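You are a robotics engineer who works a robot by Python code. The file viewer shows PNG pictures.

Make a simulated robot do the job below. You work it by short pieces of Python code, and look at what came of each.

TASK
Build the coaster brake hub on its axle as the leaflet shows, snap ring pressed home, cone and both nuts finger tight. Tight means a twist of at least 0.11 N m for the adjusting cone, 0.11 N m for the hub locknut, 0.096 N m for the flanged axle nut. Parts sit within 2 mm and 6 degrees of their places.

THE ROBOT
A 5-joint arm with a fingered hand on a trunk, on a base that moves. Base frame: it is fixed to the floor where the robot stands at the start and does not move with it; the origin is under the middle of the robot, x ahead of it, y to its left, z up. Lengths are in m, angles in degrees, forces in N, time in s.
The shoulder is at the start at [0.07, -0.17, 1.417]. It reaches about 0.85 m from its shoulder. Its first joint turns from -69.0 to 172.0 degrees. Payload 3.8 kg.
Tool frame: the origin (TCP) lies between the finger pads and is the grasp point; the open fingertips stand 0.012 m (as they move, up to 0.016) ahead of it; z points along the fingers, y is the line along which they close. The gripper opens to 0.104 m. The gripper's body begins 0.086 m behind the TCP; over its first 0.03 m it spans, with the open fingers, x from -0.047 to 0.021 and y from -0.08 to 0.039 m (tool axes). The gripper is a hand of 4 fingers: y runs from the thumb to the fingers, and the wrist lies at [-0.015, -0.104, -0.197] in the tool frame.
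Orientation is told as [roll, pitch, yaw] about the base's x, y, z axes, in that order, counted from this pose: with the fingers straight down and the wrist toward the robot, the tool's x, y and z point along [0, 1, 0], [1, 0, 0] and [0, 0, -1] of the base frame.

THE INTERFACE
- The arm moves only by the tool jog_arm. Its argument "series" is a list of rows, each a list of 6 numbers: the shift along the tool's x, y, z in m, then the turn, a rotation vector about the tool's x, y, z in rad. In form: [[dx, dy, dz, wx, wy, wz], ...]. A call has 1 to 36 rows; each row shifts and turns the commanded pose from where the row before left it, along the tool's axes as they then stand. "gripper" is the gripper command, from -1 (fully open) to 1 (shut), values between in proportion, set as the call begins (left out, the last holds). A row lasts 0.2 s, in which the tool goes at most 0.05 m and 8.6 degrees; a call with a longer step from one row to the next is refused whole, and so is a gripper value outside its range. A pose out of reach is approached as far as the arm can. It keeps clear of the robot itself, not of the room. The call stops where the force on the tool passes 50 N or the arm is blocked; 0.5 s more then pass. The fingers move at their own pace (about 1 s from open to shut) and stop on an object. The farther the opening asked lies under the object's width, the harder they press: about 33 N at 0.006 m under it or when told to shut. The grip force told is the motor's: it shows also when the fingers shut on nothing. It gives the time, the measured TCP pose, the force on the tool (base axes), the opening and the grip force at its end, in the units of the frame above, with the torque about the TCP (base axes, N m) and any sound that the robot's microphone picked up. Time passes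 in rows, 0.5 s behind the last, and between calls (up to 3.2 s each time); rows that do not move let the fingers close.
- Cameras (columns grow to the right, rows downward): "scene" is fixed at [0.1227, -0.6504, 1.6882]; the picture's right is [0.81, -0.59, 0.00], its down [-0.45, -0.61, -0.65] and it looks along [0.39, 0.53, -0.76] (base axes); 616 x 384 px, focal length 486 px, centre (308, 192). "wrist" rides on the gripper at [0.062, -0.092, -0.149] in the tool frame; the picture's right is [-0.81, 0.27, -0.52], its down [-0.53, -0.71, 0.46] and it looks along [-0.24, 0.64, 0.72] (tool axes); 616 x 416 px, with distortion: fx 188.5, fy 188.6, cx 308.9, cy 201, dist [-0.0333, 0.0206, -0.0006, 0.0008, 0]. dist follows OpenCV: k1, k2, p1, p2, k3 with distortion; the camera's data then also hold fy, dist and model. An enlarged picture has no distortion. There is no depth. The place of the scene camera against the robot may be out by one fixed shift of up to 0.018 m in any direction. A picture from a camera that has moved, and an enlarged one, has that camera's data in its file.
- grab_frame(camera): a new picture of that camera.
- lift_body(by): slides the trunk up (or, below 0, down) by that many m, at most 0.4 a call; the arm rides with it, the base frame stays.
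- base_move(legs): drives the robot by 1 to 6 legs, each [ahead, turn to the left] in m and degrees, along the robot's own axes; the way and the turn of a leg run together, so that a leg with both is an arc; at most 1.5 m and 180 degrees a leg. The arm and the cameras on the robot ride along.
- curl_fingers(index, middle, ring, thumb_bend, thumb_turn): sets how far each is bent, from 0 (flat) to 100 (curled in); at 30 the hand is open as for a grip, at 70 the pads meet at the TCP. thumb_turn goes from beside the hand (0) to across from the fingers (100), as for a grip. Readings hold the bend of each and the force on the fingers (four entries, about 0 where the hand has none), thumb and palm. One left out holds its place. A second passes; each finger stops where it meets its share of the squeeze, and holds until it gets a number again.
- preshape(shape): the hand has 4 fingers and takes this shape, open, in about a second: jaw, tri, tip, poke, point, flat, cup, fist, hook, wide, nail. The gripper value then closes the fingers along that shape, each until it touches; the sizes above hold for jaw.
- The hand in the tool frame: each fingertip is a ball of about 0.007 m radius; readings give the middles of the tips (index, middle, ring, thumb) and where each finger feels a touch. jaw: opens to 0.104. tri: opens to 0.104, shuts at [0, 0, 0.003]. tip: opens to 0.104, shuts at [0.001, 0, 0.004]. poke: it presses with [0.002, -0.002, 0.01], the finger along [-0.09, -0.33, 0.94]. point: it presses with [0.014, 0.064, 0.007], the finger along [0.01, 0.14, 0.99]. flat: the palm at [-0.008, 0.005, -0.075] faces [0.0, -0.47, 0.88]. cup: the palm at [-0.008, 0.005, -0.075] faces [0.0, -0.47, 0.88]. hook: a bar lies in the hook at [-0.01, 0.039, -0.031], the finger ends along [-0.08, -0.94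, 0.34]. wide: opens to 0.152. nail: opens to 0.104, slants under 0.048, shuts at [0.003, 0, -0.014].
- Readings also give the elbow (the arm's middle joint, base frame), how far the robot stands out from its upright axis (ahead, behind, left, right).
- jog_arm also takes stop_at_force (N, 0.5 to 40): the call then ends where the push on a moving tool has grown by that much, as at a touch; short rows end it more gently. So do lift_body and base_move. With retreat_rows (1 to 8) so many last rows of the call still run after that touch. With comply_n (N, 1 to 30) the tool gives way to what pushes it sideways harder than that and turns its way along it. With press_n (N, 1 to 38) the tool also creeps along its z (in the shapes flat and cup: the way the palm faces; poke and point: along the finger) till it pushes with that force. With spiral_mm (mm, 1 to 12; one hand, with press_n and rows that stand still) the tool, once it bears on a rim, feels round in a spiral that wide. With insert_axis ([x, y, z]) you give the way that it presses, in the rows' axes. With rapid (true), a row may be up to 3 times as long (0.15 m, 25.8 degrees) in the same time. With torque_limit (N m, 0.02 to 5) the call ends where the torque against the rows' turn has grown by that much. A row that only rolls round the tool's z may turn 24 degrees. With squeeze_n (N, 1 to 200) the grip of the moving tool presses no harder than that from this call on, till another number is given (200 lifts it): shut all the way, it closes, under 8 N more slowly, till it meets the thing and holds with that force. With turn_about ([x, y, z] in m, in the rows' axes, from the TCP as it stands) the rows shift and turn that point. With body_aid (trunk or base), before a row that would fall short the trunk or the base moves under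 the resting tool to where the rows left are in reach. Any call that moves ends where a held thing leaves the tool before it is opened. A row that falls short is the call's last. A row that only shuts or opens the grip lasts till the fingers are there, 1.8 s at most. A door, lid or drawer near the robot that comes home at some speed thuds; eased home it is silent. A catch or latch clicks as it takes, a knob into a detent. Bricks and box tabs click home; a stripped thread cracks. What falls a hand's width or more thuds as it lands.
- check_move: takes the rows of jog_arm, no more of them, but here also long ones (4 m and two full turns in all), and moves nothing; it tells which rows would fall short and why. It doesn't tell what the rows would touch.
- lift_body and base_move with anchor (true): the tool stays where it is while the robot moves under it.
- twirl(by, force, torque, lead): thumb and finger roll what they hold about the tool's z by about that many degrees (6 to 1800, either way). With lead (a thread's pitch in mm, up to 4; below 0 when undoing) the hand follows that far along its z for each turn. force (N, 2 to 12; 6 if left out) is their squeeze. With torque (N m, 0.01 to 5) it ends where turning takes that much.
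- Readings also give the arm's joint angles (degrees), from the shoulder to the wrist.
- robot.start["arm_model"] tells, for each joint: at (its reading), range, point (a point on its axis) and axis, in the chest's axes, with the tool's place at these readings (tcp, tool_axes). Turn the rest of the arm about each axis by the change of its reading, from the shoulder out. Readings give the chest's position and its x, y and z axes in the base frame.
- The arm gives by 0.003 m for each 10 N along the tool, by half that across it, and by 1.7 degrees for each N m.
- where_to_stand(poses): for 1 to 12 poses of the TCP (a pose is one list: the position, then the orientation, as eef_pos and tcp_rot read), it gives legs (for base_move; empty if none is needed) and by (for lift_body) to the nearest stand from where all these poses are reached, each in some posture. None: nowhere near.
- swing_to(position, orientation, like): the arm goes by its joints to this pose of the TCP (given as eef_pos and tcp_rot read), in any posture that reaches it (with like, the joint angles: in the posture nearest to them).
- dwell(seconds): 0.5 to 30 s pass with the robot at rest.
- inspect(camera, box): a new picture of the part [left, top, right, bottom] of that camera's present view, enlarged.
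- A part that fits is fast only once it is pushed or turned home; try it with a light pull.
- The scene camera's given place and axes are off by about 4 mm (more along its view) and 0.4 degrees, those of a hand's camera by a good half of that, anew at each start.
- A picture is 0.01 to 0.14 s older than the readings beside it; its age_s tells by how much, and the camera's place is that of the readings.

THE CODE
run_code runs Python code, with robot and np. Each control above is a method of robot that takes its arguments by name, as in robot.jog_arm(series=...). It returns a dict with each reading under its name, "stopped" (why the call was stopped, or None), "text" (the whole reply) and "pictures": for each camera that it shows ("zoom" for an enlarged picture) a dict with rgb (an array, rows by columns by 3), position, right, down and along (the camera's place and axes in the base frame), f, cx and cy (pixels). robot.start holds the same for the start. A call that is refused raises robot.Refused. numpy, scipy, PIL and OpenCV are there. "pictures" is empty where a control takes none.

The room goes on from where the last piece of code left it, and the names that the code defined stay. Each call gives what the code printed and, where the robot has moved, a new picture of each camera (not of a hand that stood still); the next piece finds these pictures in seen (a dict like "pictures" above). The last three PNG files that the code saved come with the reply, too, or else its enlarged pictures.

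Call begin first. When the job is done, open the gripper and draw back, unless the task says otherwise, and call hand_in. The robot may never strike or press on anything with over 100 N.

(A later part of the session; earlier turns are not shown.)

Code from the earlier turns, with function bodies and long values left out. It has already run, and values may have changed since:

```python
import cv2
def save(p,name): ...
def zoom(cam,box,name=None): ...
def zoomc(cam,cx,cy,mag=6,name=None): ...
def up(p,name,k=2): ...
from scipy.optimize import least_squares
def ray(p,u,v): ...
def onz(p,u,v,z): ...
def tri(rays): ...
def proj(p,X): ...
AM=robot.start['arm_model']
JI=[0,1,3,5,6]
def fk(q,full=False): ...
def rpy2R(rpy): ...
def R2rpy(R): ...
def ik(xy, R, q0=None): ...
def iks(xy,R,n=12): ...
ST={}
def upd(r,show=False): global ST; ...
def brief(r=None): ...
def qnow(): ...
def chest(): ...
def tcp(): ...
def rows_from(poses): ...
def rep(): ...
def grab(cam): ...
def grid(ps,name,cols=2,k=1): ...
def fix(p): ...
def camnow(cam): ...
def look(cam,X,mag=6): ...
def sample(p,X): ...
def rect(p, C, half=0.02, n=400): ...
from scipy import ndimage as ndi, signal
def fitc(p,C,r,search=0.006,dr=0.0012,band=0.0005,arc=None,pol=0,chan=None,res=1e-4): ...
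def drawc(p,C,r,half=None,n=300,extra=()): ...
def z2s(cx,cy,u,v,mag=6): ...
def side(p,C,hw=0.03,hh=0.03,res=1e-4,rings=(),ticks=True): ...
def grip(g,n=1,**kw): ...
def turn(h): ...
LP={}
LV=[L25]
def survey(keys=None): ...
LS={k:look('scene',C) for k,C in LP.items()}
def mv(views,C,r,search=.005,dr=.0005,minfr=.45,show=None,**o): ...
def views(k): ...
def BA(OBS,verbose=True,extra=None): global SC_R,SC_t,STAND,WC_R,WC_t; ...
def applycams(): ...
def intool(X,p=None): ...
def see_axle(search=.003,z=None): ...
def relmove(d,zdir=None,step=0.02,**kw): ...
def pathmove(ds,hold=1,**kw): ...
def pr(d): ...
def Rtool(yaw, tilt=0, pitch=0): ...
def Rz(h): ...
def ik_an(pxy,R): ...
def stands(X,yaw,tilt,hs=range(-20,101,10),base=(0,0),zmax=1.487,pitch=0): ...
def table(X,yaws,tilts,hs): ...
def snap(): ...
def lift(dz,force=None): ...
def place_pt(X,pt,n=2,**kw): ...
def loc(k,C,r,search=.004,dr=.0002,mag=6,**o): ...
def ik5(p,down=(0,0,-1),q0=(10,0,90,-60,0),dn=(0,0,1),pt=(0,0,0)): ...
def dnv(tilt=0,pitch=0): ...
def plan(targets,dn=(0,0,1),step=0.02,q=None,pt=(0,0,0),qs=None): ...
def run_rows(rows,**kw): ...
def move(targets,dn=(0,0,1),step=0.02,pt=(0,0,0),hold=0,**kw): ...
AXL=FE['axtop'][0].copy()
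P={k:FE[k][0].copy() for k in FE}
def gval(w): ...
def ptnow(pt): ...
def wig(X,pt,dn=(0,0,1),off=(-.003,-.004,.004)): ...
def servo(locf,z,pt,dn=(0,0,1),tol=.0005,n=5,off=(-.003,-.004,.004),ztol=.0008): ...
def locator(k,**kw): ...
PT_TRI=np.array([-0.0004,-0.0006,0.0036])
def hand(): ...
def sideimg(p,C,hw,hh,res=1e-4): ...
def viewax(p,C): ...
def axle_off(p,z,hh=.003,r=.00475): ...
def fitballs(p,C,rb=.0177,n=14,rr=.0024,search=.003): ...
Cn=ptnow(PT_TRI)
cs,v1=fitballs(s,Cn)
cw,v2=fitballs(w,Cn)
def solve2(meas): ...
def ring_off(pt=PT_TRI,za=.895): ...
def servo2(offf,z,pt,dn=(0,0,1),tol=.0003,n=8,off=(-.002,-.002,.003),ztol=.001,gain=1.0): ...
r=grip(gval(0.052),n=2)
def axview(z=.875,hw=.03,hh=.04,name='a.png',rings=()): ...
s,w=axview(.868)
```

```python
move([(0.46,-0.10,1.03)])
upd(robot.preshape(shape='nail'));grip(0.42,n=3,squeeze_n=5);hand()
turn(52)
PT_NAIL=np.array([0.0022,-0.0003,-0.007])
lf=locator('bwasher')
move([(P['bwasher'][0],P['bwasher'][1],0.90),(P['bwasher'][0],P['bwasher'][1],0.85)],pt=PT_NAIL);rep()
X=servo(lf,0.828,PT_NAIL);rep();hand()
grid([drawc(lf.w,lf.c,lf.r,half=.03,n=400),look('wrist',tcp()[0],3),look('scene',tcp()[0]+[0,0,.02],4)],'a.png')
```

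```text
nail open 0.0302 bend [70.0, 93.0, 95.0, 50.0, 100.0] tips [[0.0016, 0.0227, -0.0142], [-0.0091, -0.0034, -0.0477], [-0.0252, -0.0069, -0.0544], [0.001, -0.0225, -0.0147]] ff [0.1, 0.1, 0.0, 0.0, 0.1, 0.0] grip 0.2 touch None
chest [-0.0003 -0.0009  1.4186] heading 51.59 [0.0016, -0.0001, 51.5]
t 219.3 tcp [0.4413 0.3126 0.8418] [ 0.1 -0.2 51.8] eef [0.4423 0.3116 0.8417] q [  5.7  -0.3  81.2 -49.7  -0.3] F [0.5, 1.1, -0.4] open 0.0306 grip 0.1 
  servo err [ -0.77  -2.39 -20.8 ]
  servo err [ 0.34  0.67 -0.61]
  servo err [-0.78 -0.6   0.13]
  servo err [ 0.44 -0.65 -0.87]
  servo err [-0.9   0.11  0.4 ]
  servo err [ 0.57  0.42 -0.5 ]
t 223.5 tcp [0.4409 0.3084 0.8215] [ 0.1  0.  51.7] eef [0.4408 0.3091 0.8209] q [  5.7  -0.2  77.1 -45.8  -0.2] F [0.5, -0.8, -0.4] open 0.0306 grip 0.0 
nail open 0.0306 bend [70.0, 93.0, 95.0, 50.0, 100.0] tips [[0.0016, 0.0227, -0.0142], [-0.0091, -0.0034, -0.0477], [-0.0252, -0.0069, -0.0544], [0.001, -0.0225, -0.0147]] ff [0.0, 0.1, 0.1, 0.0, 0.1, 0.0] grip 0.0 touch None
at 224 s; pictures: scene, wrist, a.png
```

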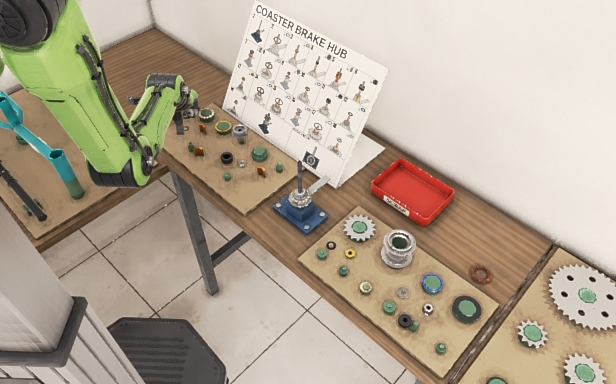

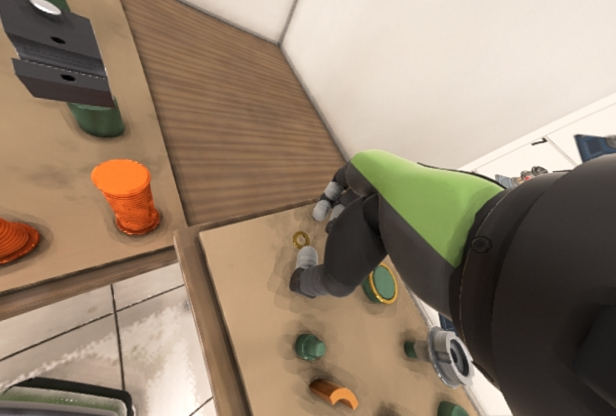

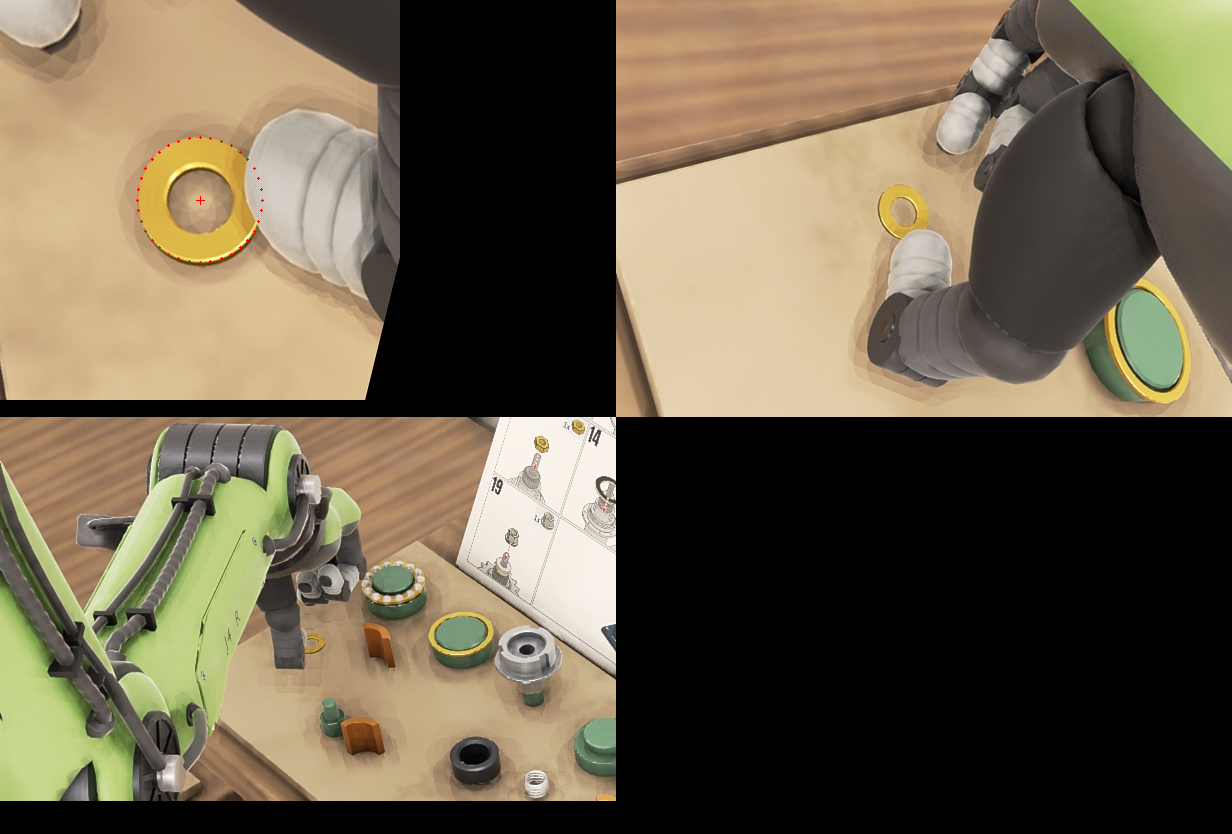

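```python
def servo(locf,z,pt,dn=(0,0,1),tol=.0005,n=6,off=(-.003,-.004,.004),ztol=.001):
    for i in range(n+1):
        c=locf();X=np.array([c[0],c[1],z]);Xn=ptnow(pt);e=X-Xn;print('  servo err',(e*1e3).round(2))
        if (np.hypot(*e[:2])<tol and abs(e[2])<ztol) or i==n: break
        wig(Xn+e*(1 if np.linalg.norm(e)>.002 else .55),pt,dn,off)
    return X
X=servo(lf,0.815,PT_NAIL,off=(-.002,-.002,.003))
r=move([(X[0],X[1],0.805)],pt=PT_NAIL,step=.001,stop_at_force=2);rep();hand()
c=lf();print('washer in tool',intool(c))
grid([look('wrist',tcp()[0]+[0,0,.007],5),look('scene',tcp()[0]+[0,0,.02],6)],'a.png')
```

```text
servo err [  0.59   0.46 -13.5 ]
  servo err [ 0.25  0.08 -1.11]
  servo err [ 0.55  0.9  -1.15]
  servo err [ 0.54  0.04 -0.43]
  servo err [-0.57 -0.78  1.28]
  servo err [-0.41 -0.05  1.01]
  servo err [ 0.46  0.13 -0.37]
STOPPED: stopped in row 10: the force on the tool changed by as much as was asked; the commanded po
t 231.0 tcp [0.4408 0.3093 0.8025] [-0.  -0.4 51.7] eef [0.4411 0.3096 0.8027] q [  6.8  -0.1  71.4 -40.8  -0.2] F [-0.8, -0.3, 0.7] open 0.0306 grip 0.1 stopped in row 10: the force on the tool changed by as much as was asked; the commanded pose now lies on the row's line, as far along as the tool got
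nail open 0.0306 bend [70.0, 93.0, 95.0, 50.0, 100.0] tips [[0.0016, 0.0227, -0.0142], [-0.0091, -0.0034, -0.0477], [-0.0252, -0.0069, -0.0544], [0.002, -0.0226, -0.0155]] ff [1.0, 0.0, 0.1, 0.1, 0.0, 0.1] grip 0.1 touch [[0.0061, 0.0178, -0.0071], None, None, None]
washer in tool [ 0.0022 -0.0006 -0.009 ]
at 231 s; pictures: scene, wrist, a.png
```

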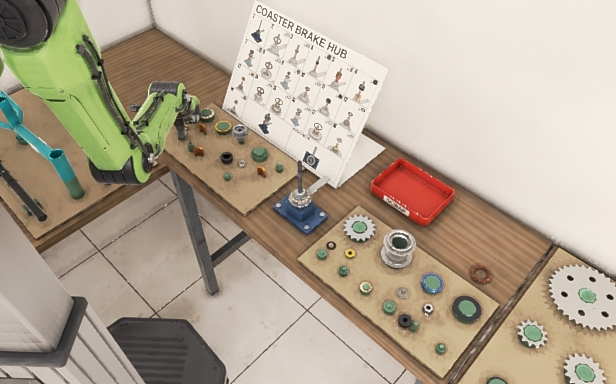

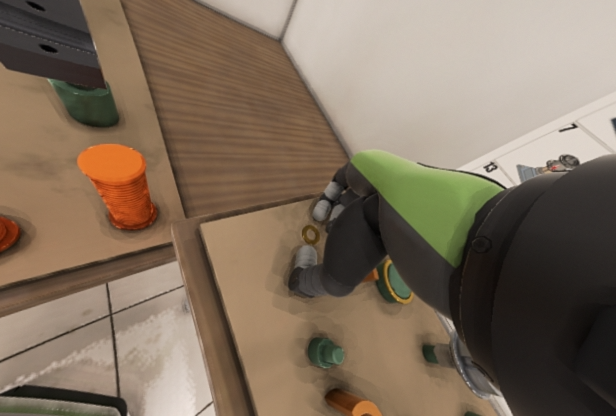

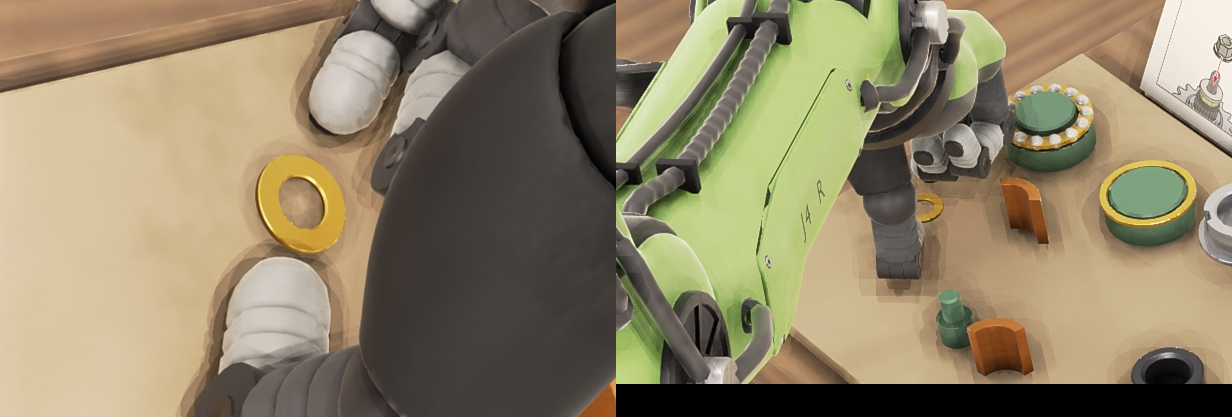

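```python
r=upd(robot.jog_arm(series=[[0]*6]*4,press_n=3));rep();hand()
r=upd(robot.jog_arm(series=[[0]*6]*3,press_n=3,gripper=1,squeeze_n=5));rep();hand();print(r['text'][-300:])
a=look('wrist',tcp()[0]+[0,0,.007],6)
p0=tcp()[0];move([p0+[0,0,.024]],step=.008);rep();hand()
grid([a,look('wrist',tcp()[0]+[0,0,.007],6),look('scene',tcp()[0]+[0,0,.007],6)],'a.png')
```

```text
t 232.0 tcp [0.4401 0.3103 0.8026] [ 0.1 -0.6 51.7] eef [0.4408 0.3098 0.8026] q [  6.8  -0.2  71.3 -40.5  -0.2] F [0.2, -0.11, 2.5] open 0.0299 grip 0.1 
nail open 0.0299 bend [70.0, 93.0, 95.0, 50.0, 100.0] tips [[0.0016, 0.0227, -0.0142], [-0.0091, -0.0034, -0.0477], [-0.0252, -0.0069, -0.0544], [0.002, -0.0226, -0.0155]] ff [4.5, 0.1, 0.0, 0.1, 0.0, 0.1] grip 0.1 touch [[0.0066, 0.0169, -0.007], None, None, None]
t 233.1 tcp [0.4393 0.3095 0.8025] [ 0.1 -0.4 51.7] eef [0.4403 0.3095 0.802 ] q [  6.7  -0.2  71.5 -40.8  -0.2] F [0.18, 0.31, 2.78] open 0.0137 grip 5.1 
nail open 0.0137 bend [73.0, 93.0, 95.0, 50.0, 100.0] tips [[0.0029, 0.0133, -0.0139], [-0.0091, -0.0034, -0.0477], [-0.0252, -0.0069, -0.0544], [0.002, -0.0161, -0.0156]] ff [3.6, 0.0, 0.0, 0.1, 2.5, 0.0] grip 5.1 touch [[0.0035, 0.0087, -0.0068], None, None, [0.0007, -0.0117, -0.0073]]
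a turn about the tool's z of: [0.0, 0.0]
trunk travel left (down, up): [-0.872, 0.068]
robot x, y, heading: [0.0016, -0.0001, 51.4]
stands out: [0.573, 0.272, 0.309, 0.309]
chest position: [-0.001, -0.0002, 1.4196]
chest axes: [[0.622, 0.7831, 0.0003], [-0.7831, 0.622, 0.0], [-0.0002, -0.0002, 1.0]]
t 234.2 tcp [0.4409 0.3105 0.8256] [-0.2  0.1 52.1] eef [0.4403 0.3106 0.8246] q [  6.1  -0.2  77.3 -46.5  -0.7] F [0.2, 0.5, 0.9] open 0.0121 grip 2.4 
nail open 0.0121 bend [73.0, 97.0, 99.0, 50.0, 100.0] tips [[0.0031, 0.0126, -0.0124], [-0.0088, -0.0033, -0.0541], [-0.0248, -0.0056, -0.0605], [0.003, -0.017, -0.0134]] ff [3.3, 0.0, 0.0, 0.1, 3.2, 0.1] grip 2.4 touch [[0.0011, 0.0072, -0.0076], None, None, [0.0013, -0.0109, -0.0068]]
at 234 s; pictures: scene, wrist, a.png
```

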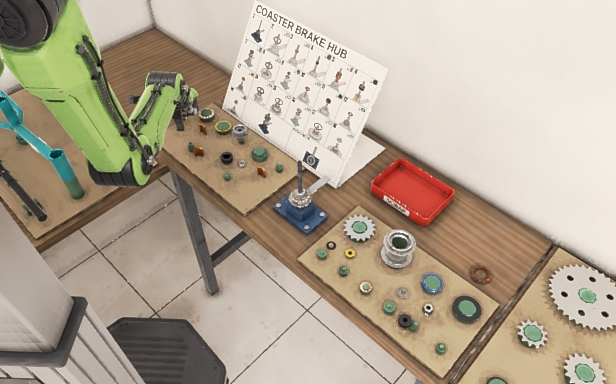

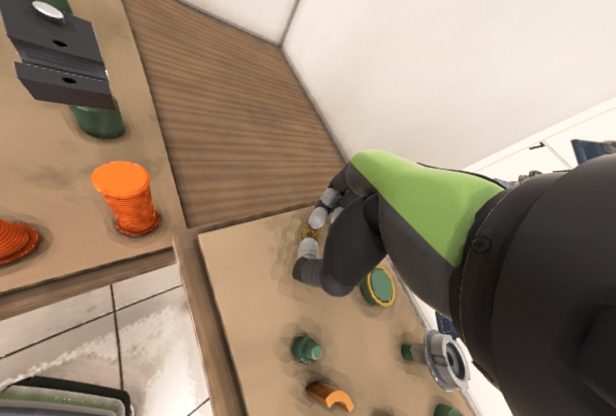

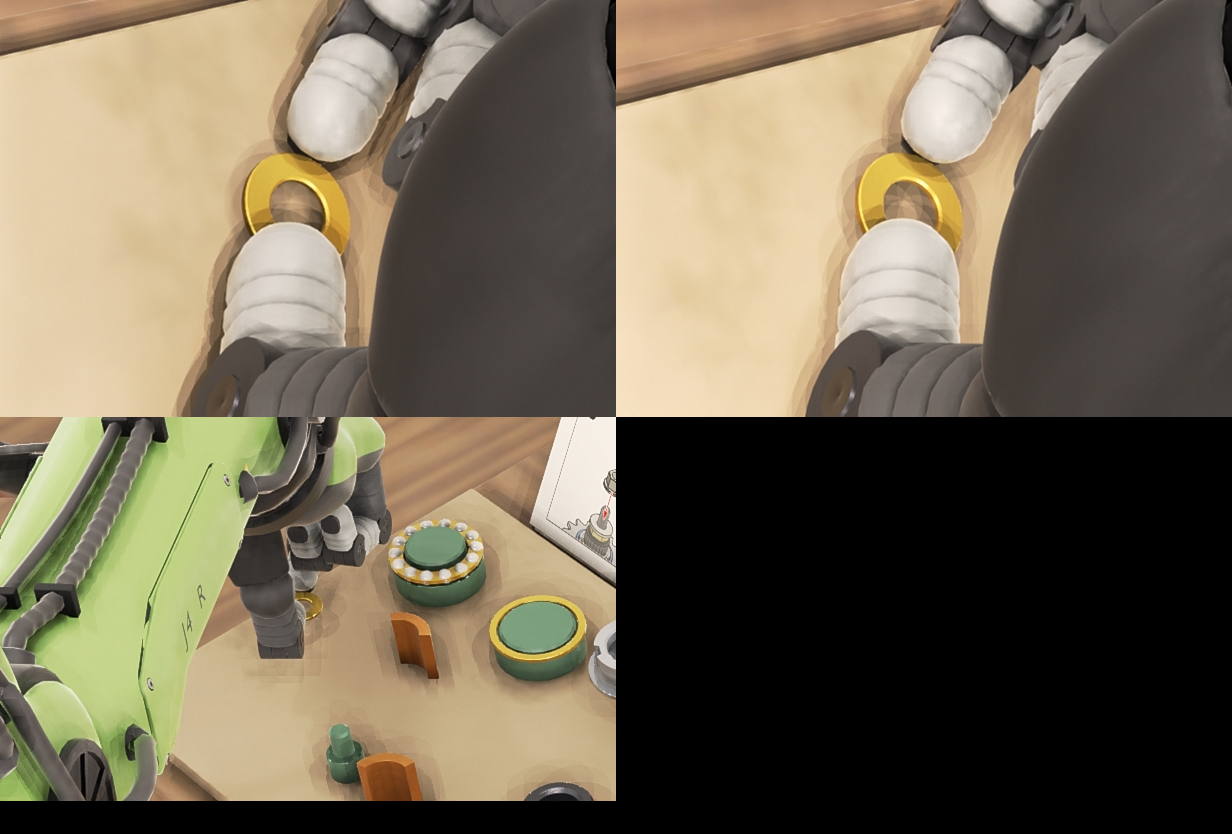

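```python
p0=tcp()[0];move([p0+[-.01,-.01,.06],(0.41,0.255,1.01)],step=.015);turn(7.3);hand()
PT=np.array([0.0012,-0.0019,-0.0075])
move([(AXL[0],AXL[1],0.995),(AXL[0],AXL[1],0.979)],pt=PT,step=.01,hold=1);rep();hand()
s,w=axview(.975,.02,.025)
```

```text
chest [-0.0005  0.0001  1.4196] heading 7.57 [-0.0001, -0.0006, 7.6]
nail open 0.012 bend [73.0, 97.0, 99.0, 50.0, 100.0] tips [[0.0031, 0.0126, -0.0124], [-0.0088, -0.0033, -0.0541], [-0.0248, -0.0056, -0.0605], [0.003, -0.017, -0.0134]] ff [3.0, 0.0, 0.0, 0.0, 3.0, 0.2] grip 3.2 touch [[0.0008, 0.0075, -0.0066], None, None, [0.0014, -0.011, -0.0064]]
Traceback (most recent call last):
  File "code50", line 4, in <module>
    move([(AXL[0],AXL[1],0.995),(AXL[0],AXL[1],0.979)],pt=PT,step=.01,hold=1);rep();hand()
    ~~~~^^^^^^^^^^^^^^^^^^^^^^^^^^^^^^^^^^^^^^^^^^^^^^^^^^^^^^^^^^^^^^^^^^^^^
  File "code39", line 35, in move
    rows,q=plan(targets,dn,step,pt=pt);return run_rows(rows+[[0]*6]*hold,**kw)
           ~~~~^^^^^^^^^^^^^^^^^^^^^^^
  File "code39", line 12, in plan
    p,R=fk(q);poses=[(p,R)];down=Rc.T@[0,0,-1.]
        ~~^^^
  File "code7", line 10, in fk
    pts.append(R@PT[i]+t)
               ~^~~~~~
ValueError: matmul: Input operand 1 does not have enough dimensions (has 0, gufunc core with signature (n?,k),(k,m?)->(n?,m?) requires 1)
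at 240 s; pictures: scene, wrist
```

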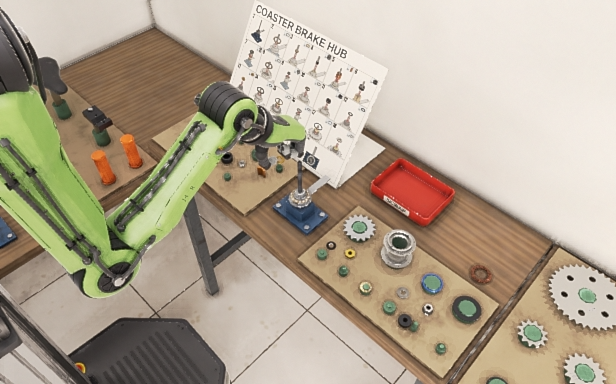

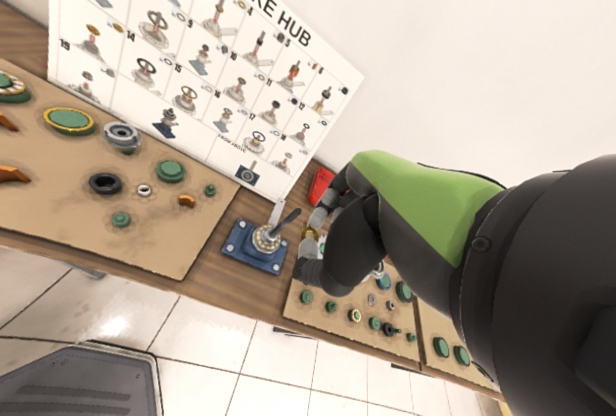

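```python
PT=np.array(AM['point'])[JI]
HP=np.array([0.0012,-0.0019,-0.0075])
move([(AXL[0],AXL[1],0.995),(AXL[0],AXL[1],0.979)],pt=HP,step=.01,hold=1);rep();hand()
s,w=axview(.975,.02,.025)
```

```text
t 242.0 tcp [ 0.5233 -0.0909  0.972 ] [ 0.  -0.2  6.6] eef [ 0.524  -0.091   0.9724] q [  5.1   0.7 108.2 -76.1   1.2] F [-0.3, -0.5, -0.8] open 0.012 grip 3.3 
nail open 0.012 bend [73.0, 97.0, 99.0, 50.0, 100.0] tips [[0.0031, 0.0126, -0.0124], [-0.0088, -0.0033, -0.0541], [-0.0248, -0.0056, -0.0605], [0.003, -0.017, -0.0134]] ff [3.0, 0.0, 0.1, 0.1, 3.0, 0.0] grip 3.3 touch [[0.0022, 0.008, -0.0069], None, None, [0.0023, -0.011, -0.0069]]
at 242 s; pictures: scene, wrist, a.png
```

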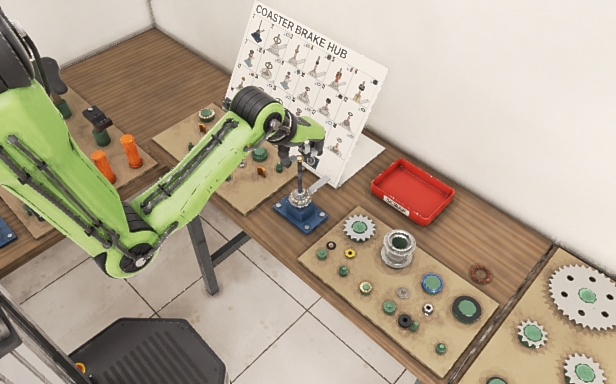

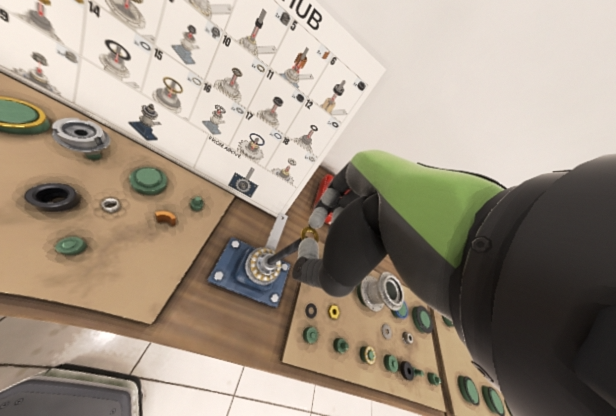

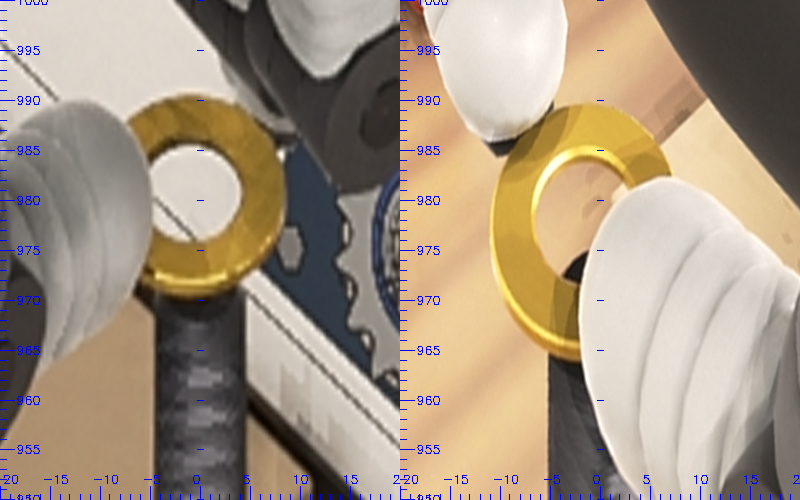

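```python
def fits(p,C,circs,search=.003,band=.0004,chan=None,res=1e-4,arc=None):
    """centre of coaxial circles. circs: (radius, z of far half, z of near half, polarity) with z relative to C"""
    C=np.array(C,float);rm=max(c[0] for c in circs);d,e=viewax(p,C);o=p['position']
    pts=[];nrm=[];pol=[]
    for cc in circs:
        r,zf,zn,pl=cc[:4];a=cc[4] if len(cc)>4 else (0,360)
        th=np.radians(np.arange(a[0],a[1],4.));N=np.cos(th)[:,None]*d-np.sin(th)[:,None]*e  # 0 = far, 90 = left
        Q=C+r*N;Q[:,2]+=np.where(np.cos(th)>0,zf,zn);Q=o+(Q-o)*((C[2]-o[2])/(Q[:,2]-o[2]))[:,None]
        pts.append(Q[:,:2]-C[:2]);nrm.append(N[:,:2]);pol.append(np.full(len(th),pl))
    pts=np.vstack(pts);nrm=np.vstack(nrm);pol=np.concatenate(pol)
    half=np.abs(pts).max()+search+.002;n=int(2*half/res);half=n*res/2
    im0=rect(p,C,half,n);im=im0.astype(np.float32)
    if chan is not None: im=(im@np.array(chan,np.float32))[...,None]
    im=ndi.gaussian_filter(im,(1.2,1.2,0));gx=-np.gradient(im,axis=0);gy=-np.gradient(im,axis=1)
    def G(Q,order=1):
        I=(half-Q[...,0])/res-.5;J=(half-Q[...,1])/res-.5
        g=np.stack([ndi.map_coordinates(gx[...,c],[I,J],order=order)*nrm[:,0]+ndi.map_coordinates(gy[...,c],[I,J],order=order)*nrm[:,1] for c in range(im.shape[2])],-1)
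        return np.where(pol==0,np.linalg.norm(g,axis=-1),np.maximum(pol*g.sum(-1),0))
    s=np.arange(-search,search+1e-9,.0002);S=np.stack(np.meshgrid(s,s,indexing='ij'),-1).reshape(-1,2)
    x=S[np.sqrt(G(S[:,None]+pts[None])).mean(1).argmax()]
    for it in range(2):
        t=np.arange(-band,band+1e-9,res/4);g=G(x+pts[None]+t[:,None,None]*nrm[None],3);k=g.argmax(0);gm=g.max(0)
        ok=(k>0)&(k<len(t)-1)&(gm>0.3*np.percentile(gm,75));tt=t[k][ok];A=nrm[ok]
        if ok.sum()<6: break
        dx=least_squares(lambda y:A@y-tt*1e3,[0,0],loss='cauchy',f_scale=.1).x*1e-3;Q=(x+pts+t[k][:,None]*nrm)[ok];inl=np.abs(A@dx-tt)<.0002;x=x+dx
    vis=cv2.resize(im0,(400,400),interpolation=cv2.INTER_CUBIC)
    for q in x+pts: cv2.circle(vis,(int((half-q[1])/half*200),int((half-q[0])/half*200)),1,(255,0,0),-1)
    if ok.sum()<6: return C+[x[0],x[1],0],0.,vis
    for q in Q[inl]: cv2.circle(vis,(int((half-q[1])/half*200),int((half-q[0])/half*200)),1,(0,255,0),-1)
    return C+[x[0],x[1],0],inl.sum()/len(pts),vis
def part_off(pt,circs,zs=.955,zw=.935,chan=None,search=.003,scirc=None,verbose=False,lookdz=-.008):
    def f():
        Cn=ptnow(pt);meas=[];f.vis=[];f.ps=[];info=[];rays=[]
        for cam,za in(('scene',zs),('wrist',zw)):
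            p=look(cam,Cn+[0,0,lookdz]);c,fr,v=fits(p,Cn,scirc if (scirc and cam=='scene') else circs,search=search,chan=chan);d,e=viewax(p,AXL)
            a,wd=axle_off(p,za) if za else (0,0)
            meas.append((e,(c-AXL)@e-a));f.vis.append(v);f.ps.append(p);info+=[round(fr,2),round(a*1e3,2),round(wd*1e3,1)]
            if cam=='scene': cs=c;ds=d;ps=p
        o=solve2(meas);P0=AXL+o;oo=ps['position'];f.z=oo[2]+(cs[2]-oo[2])*((P0-oo)@ds)/((cs-oo)@ds)
        print('   ',info,'part z',round(f.z,4),end=' ')
        return o
    return f
wo=part_off(HP,[(.0094,.0005,-.0005,1),(.0051,-.0003,.0003,-1)],chan=(-1,0,1))
print(wo()*1e3);grid(wo.vis,'a.png');grid([side(p,AXL-[0,0,.015],.02,.035) for p in wo.ps],'b.png')
```

```text
[np.float64(0.52), np.float64(0.03), 9.3, np.float64(0.56), np.float64(-0.5), 9.6] part z 0.9799 [-0.2979  1.0197  0.    ]
at 242 s; pictures: a.png, b.png
```

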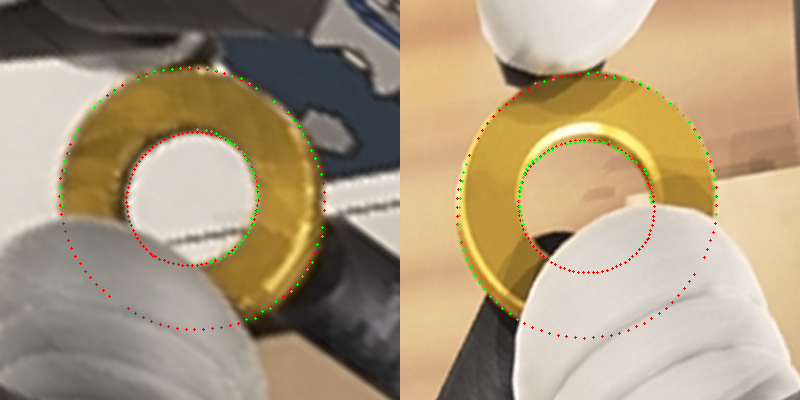

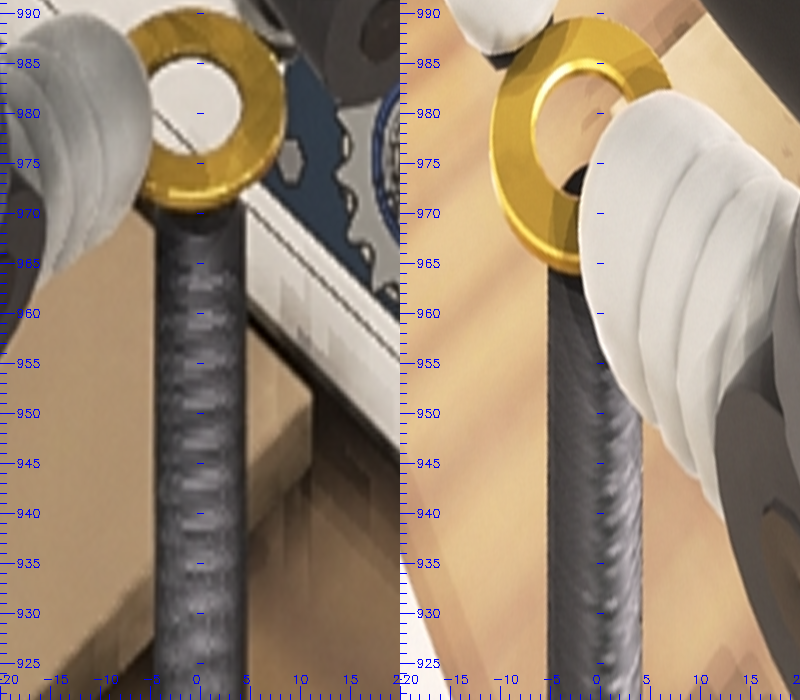

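```python
def servo2(offf,z,pt,dn=(0,0,1),tol=.0003,n=10,off=(-.002,-.002,.003),ztol=.0015):
    for i in range(n+1):
        o=offf();Xn=ptnow(pt);print('  off',(o[:2]*1e3).round(2),'z',round(Xn[2],4))
        if (np.hypot(*o[:2])<tol and abs(Xn[2]-z)<ztol) or i==n: break
        g=1 if np.linalg.norm(o)>.001 else .6
        X=Xn-g*o;X[2]=Xn[2]+(z-Xn[2])*(1 if abs(z-Xn[2])>.0015 else .4);wig(X,pt,dn,off)
    return o
servo2(wo,0.9755,HP,tol=.00025)
lift(-0.003);print(wo()*1e3)
lift(-0.006,1.5);rep();hand();print(wo()*1e3)
s,w=axview(.968,.02,.025)
```

```text
[np.float64(0.53), np.float64(0.03), 9.3, np.float64(0.57), np.float64(-0.5), 9.6] part z 0.9799   off [-0.28  1.03] z 0.9795
    [np.float64(0.45), np.float64(0.03), 9.3, np.float64(0.5), np.float64(-0.5), 9.6] part z 0.9774   off [0.14 0.86] z 0.9768
    [np.float64(0.38), np.float64(0.03), 9.3, np.float64(0.46), np.float64(-0.55), 9.6] part z 0.9762   off [0.1  0.43] z 0.9761
    [np.float64(0.38), np.float64(0.03), 9.3, np.float64(0.46), np.float64(-0.5), 9.6] part z 0.9758   off [ 0.04 -0.12] z 0.9754
    [np.float64(0.42), np.float64(0.03), 9.3, np.float64(0.47), np.float64(-0.7), 9.6] part z 0.973 [ 0.1134 -0.3074  0.    ]
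t 245.9 tcp [ 0.5249 -0.0923  0.96  ] [-0.  -0.1  6.3] eef [ 0.5245 -0.093   0.9582] q [  5.    0.9 107.  -74.9   1.5] F [-0.4, 0.5, 0.2] open 0.012 grip 3.6 
nail open 0.012 bend [73.0, 97.0, 99.0, 50.0, 100.0] tips [[0.0031, 0.0126, -0.0124], [-0.0088, -0.0033, -0.0541], [-0.0248, -0.0056, -0.0605], [0.003, -0.017, -0.0134]] ff [2.9, 0.0, 0.0, 0.1, 3.5, 0.1] grip 3.6 touch [[0.0023, 0.0083, -0.0071], None, None, [0.0021, -0.0117, -0.0066]]
    [np.float64(0.41), np.float64(0.03), 9.3, np.float64(0.34), np.float64(-0.83), 9.5] part z 0.9662 [0.3547 0.1874 0.    ]
at 246 s; pictures: scene, wrist, a.png
```

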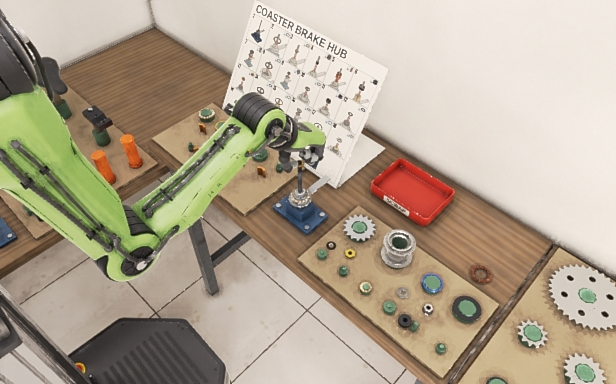

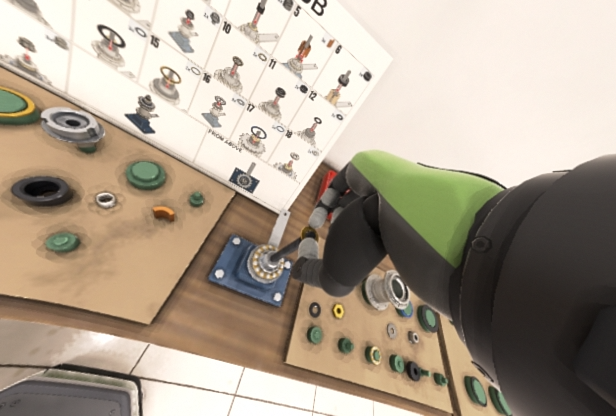

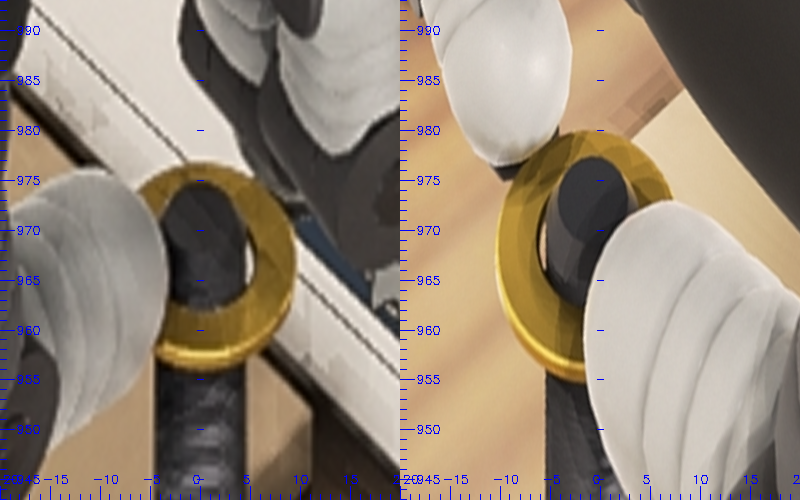

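```python
lift(-0.02,1.5);rep();hand()
r=grip(gval(0.028),n=2);hand();print(r['text'][-200:])
lift(0.045);rep()
s,w=axview(.885)
```

```text
t 247.7 tcp [ 0.5236 -0.0922  0.9378] [-0.   0.   6.3] eef [ 0.5247 -0.0951  0.9398] q [  4.9   0.9 107.5 -75.4   1.5] F [0.8, 0.1, 0.2] open 0.012 grip 3.6 
nail open 0.012 bend [73.0, 97.0, 99.0, 50.0, 100.0] tips [[0.0031, 0.0126, -0.0124], [-0.0088, -0.0033, -0.0541], [-0.0248, -0.0056, -0.0605], [0.003, -0.017, -0.0134]] ff [3.3, 0.0, 0.0, 0.0, 3.3, 0.0] grip 3.6 touch [[0.0027, 0.0081, -0.0068], None, None, [0.002, -0.011, -0.0071]]
nail open 0.0286 bend [71.0, 92.0, 95.0, 50.0, 100.0] tips [[0.0025, 0.0207, -0.0137], [-0.009, -0.0037, -0.0466], [-0.0243, -0.0069, -0.0548], [0.0015, -0.0221, -0.0152]] ff [0.0, 0.5, 0.0, 0.0, 0.0, 0.1] grip 0.1 touch [None, [-0.0031, -0.0003, -0.0299], None, None]
ng: [-0.0001, -0.0006, 7.6]
stands out: [0.571, 0.272, 0.309, 0.309]
chest position: [0.0002, 0.0002, 1.3904]
chest axes: [[0.9912, 0.1324, -0.0001], [-0.1324, 0.9912, 0.0002], [0.0001, -0.0002, 1.0]]
t 250.2 tcp [ 0.5245 -0.0926  0.9824] [-0.   0.   6.3] eef [ 0.5249 -0.093   0.983 ] q [  5.1   0.9 107.7 -75.8   1.5] F [-0.5, -0.3, -0.1] open 0.0286 grip 0.0
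at 250 s; pictures: scene, wrist, a.png
```

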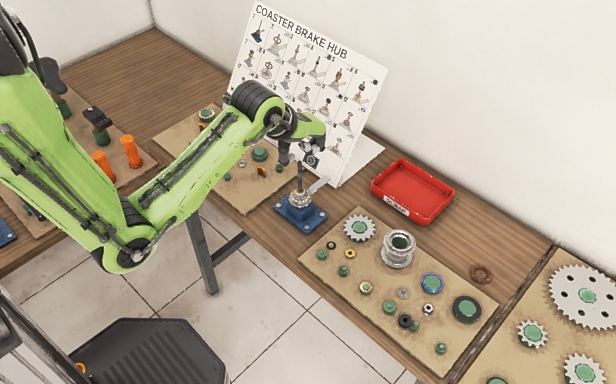

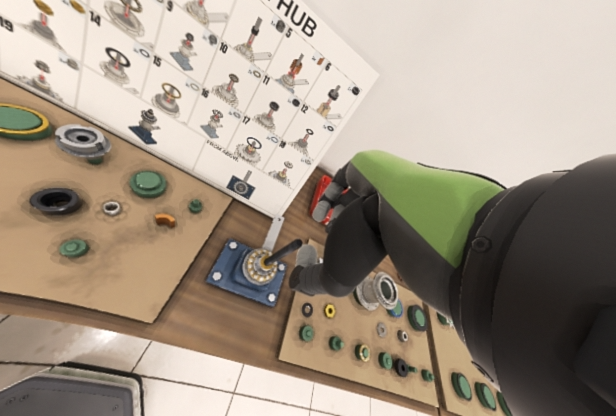

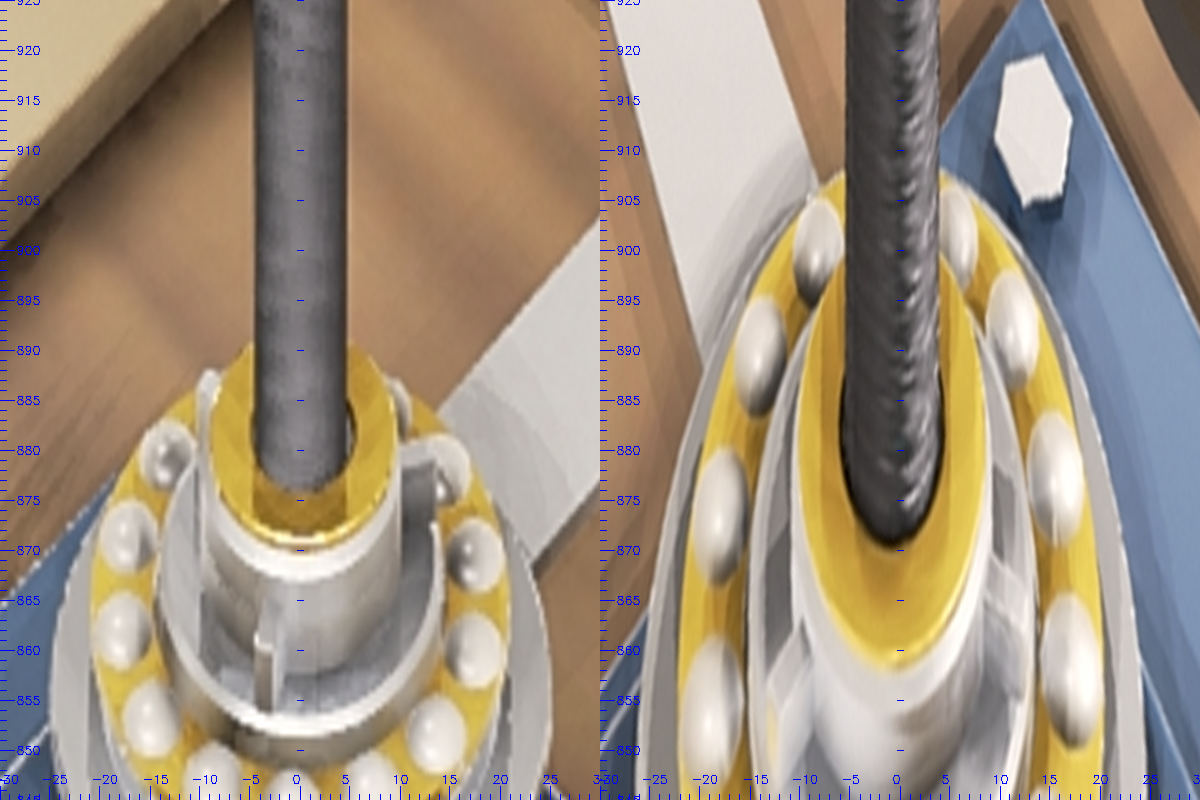

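```python
move([(0.46,-0.11,1.02)])
upd(robot.preshape(shape='tip'));grip(gval(0.024),n=3);hand()
def toolplane(p,x0,y=(-.07,.07),z=(-.09,.02),res=2.5e-4):
    t,R=p['tcp'];ys=np.arange(y[0],y[1],res);zs=np.arange(z[0],z[1],res)
    X=t+x0*R[:,0]+ys[None,:,None]*R[:,1]+zs[:,None,None]*R[:,2]
    im=np.clip(sample(p,X),0,255).astype(np.uint8).copy()
    for a in np.arange(-.06,.071,.01):
        for b in np.arange(-.08,.011,.01):
            cv2.drawMarker(im,(int((a-y[0])/res),int((b-z[0])/res)),(255,0,0) if abs(a)<1e-6 or abs(b)<1e-6 else (0,0,255),cv2.MARKER_CROSS,5,1)
    for f in np.array(ST['fingertips'])[[0,3]]: cv2.circle(im,(int((f[1]-y[0])/res),int((f[2]-z[0])/res)),int(.007/res),(0,255,0),1)
    return im
t=tcp()[0];s=look('scene',t+[0,0,.03],5);w=look('wrist',t+[0,0,.02],2)
grid([toolplane(s,0),toolplane(w,0)],'a.png')
# shoes: fit the top face
def fitshoe(p,C,n,search=.004,dn_=12,z=None):
    """C: centre of the shoe's circle (top height), n: azimuth of its middle"""
    from scipy.optimize import minimize
    ro,ri,ha=.015,.0105,np.radians(50)
    a=np.linspace(-ha*.93,ha*.93,24);r=np.linspace(ri+.0006,ro-.0006,8)
    Q=np.vstack([np.c_[ro*np.cos(a),ro*np.sin(a)],np.c_[ri*np.cos(a),ri*np.sin(a)],np.c_[r*np.cos(ha),r*np.sin(ha)],np.c_[r*np.cos(ha),-r*np.sin(ha)]])
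    N=np.vstack([np.c_[np.cos(a),np.sin(a)],-np.c_[np.cos(a),np.sin(a)],np.tile([-np.sin(ha),np.cos(ha)],(8,1)),np.tile([-np.sin(ha),-np.cos(ha)],(8,1))])
    M0=np.array([.0113,0]);C=np.array(C,float);Cm=C+.0113*np.array([np.cos(np.radians(n)),np.sin(np.radians(n)),0])
    half=.022;res=1e-4;im0=rect(p,Cm,half,440);out=None
    def mk(sig):
        im=ndi.gaussian_filter(im0.astype(np.float32),(sig,sig,0));return -np.gradient(im,axis=0),-np.gradient(im,axis=1)
    def sc(x,gx,gy):
        t=np.radians(x[2]);Rm=np.array([[np.cos(t),-np.sin(t)],[np.sin(t),np.cos(t)]]);q=(Q-M0)@Rm.T+np.array(x[:2])*1e-3;nn=N@Rm.T
        I=(half-q[:,0])/res-.5;J=(half-q[:,1])/res-.5
        g=np.stack([ndi.map_coordinates(gx[...,c],[I,J],order=1)*nn[:,0]+ndi.map_coordinates(gy[...,c],[I,J],order=1)*nn[:,1] for c in range(3)],1)
        return np.sqrt(np.linalg.norm(g,axis=1)).mean()
    g3=mk(3.5);g1=mk(1.5);s_=np.arange(-search,search+1e-9,.0005)*1e3
    x=max(((u,v,t) for u in s_ for v in s_ for t in np.arange(n-dn_,n+dn_+.1,4)),key=lambda x:sc(x,*g3))
    for g in (g3,g1): x=minimize(lambda x:-sc(x,*g),x,method='Nelder-Mead',options=dict(xatol=.01,initial_simplex=np.array(x)+np.r_[np.zeros((1,3)),np.diag([.2,.2,1.5])])).x
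    t=np.radians(x[2]);Rm=np.array([[np.cos(t),-np.sin(t)],[np.sin(t),np.cos(t)]]);vis=im0.copy()
    for q in (Q-M0)@Rm.T+x[:2]*1e-3: cv2.circle(vis,(int((half-q[1])/res),int((half-q[0])/res)),1,(0,0,255),-1)
    mid=Cm+[x[0]*1e-3,x[1]*1e-3,0]
    return mid-.0113*np.array([np.cos(t),np.sin(t),0]),x[2],mid,vis
SH={};ims=[]
for k,n,px in (('shoeA',18,(150,190)),('shoeB',55,(225,195)),('shoeC',24,(205,222))):
    C=LP[k]+[.0017,0,0]+np.array([(150-px[1])*.1333e-3,(150-px[0])*.1333e-3,0]);C[2]=.834;rays=[];ns=[]
    for p in (LV[0][k],LV[1][k],LV[2][k],LS[k]):
        c,nn,mid,vis=fitshoe(p,C,n,dn_=4);ims.append(cv2.resize(vis,(300,300)));d=mid-p['position'];rays.append((p['position'],d/np.linalg.norm(d)));ns.append(nn)
    mid,e=tri(rays);nn=np.mean(ns);print(k,mid,np.round(np.array(e)*1e3,2),np.round(ns,1))
    SH[k]=(mid-.0113*np.array([np.cos(np.radians(nn)),np.sin(np.radians(nn)),0]),nn)
grid(ims,'b.png',4)
ims=[];print('spring',mv([LV[i]['spring'] for i in (0,1,2,3)],LP['spring']*[1,1,0]+[-.0005,-.003,.8215],.0073,show=ims,minfr=.3,chan=(-1,0,1),pol=-1));grid(ims,'c.png',4)
print(SH)
```

```text
tip open 0.0218 bend [61.0, 93.0, 95.0, 62.0, 100.0] tips [[-0.0003, 0.0174, 0.0045], [-0.0085, -0.003, -0.0467], [-0.025, -0.0073, -0.0563], [-0.0001, -0.0199, 0.0029]] ff [0.0, 0.1, 0.1, 0.0, 0.0, 0.1] grip 0.1 touch None
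shoeA [0.4714 0.2711 0.8359] [0.02 0.04 0.08 0.06] [17.7 17.2 17.9 17.1]
shoeB [0.4217 0.2025 0.8361] [0.14 0.04 0.11 0.03] [55.8 55.7 56.9 55.6]
shoeC [0.5113 0.0529 0.8359] [0.12 0.25 0.26 0.17] [22.6 23.8 22.9 22.5]
spring (array([0.4738, 0.0563, 0.8216]), 0.007339580433052968, array([0.18, 0.09, 0.12, 0.12]), [np.float64(0.61), np.float64(0.6), np.float64(0.7), np.float64(0.66)])
{'shoeA': (array([0.4607, 0.2677, 0.8359]), np.float64(17.4901484723702)), 'shoeB': (array([0.4154, 0.1931, 0.8361]), np.float64(56.01132841117271)), 'shoeC': (array([0.5009, 0.0485, 0.8359]), np.float64(22.958240400583605))}
at 255 s; pictures: scene, wrist, a.png, b.png, c.png
```

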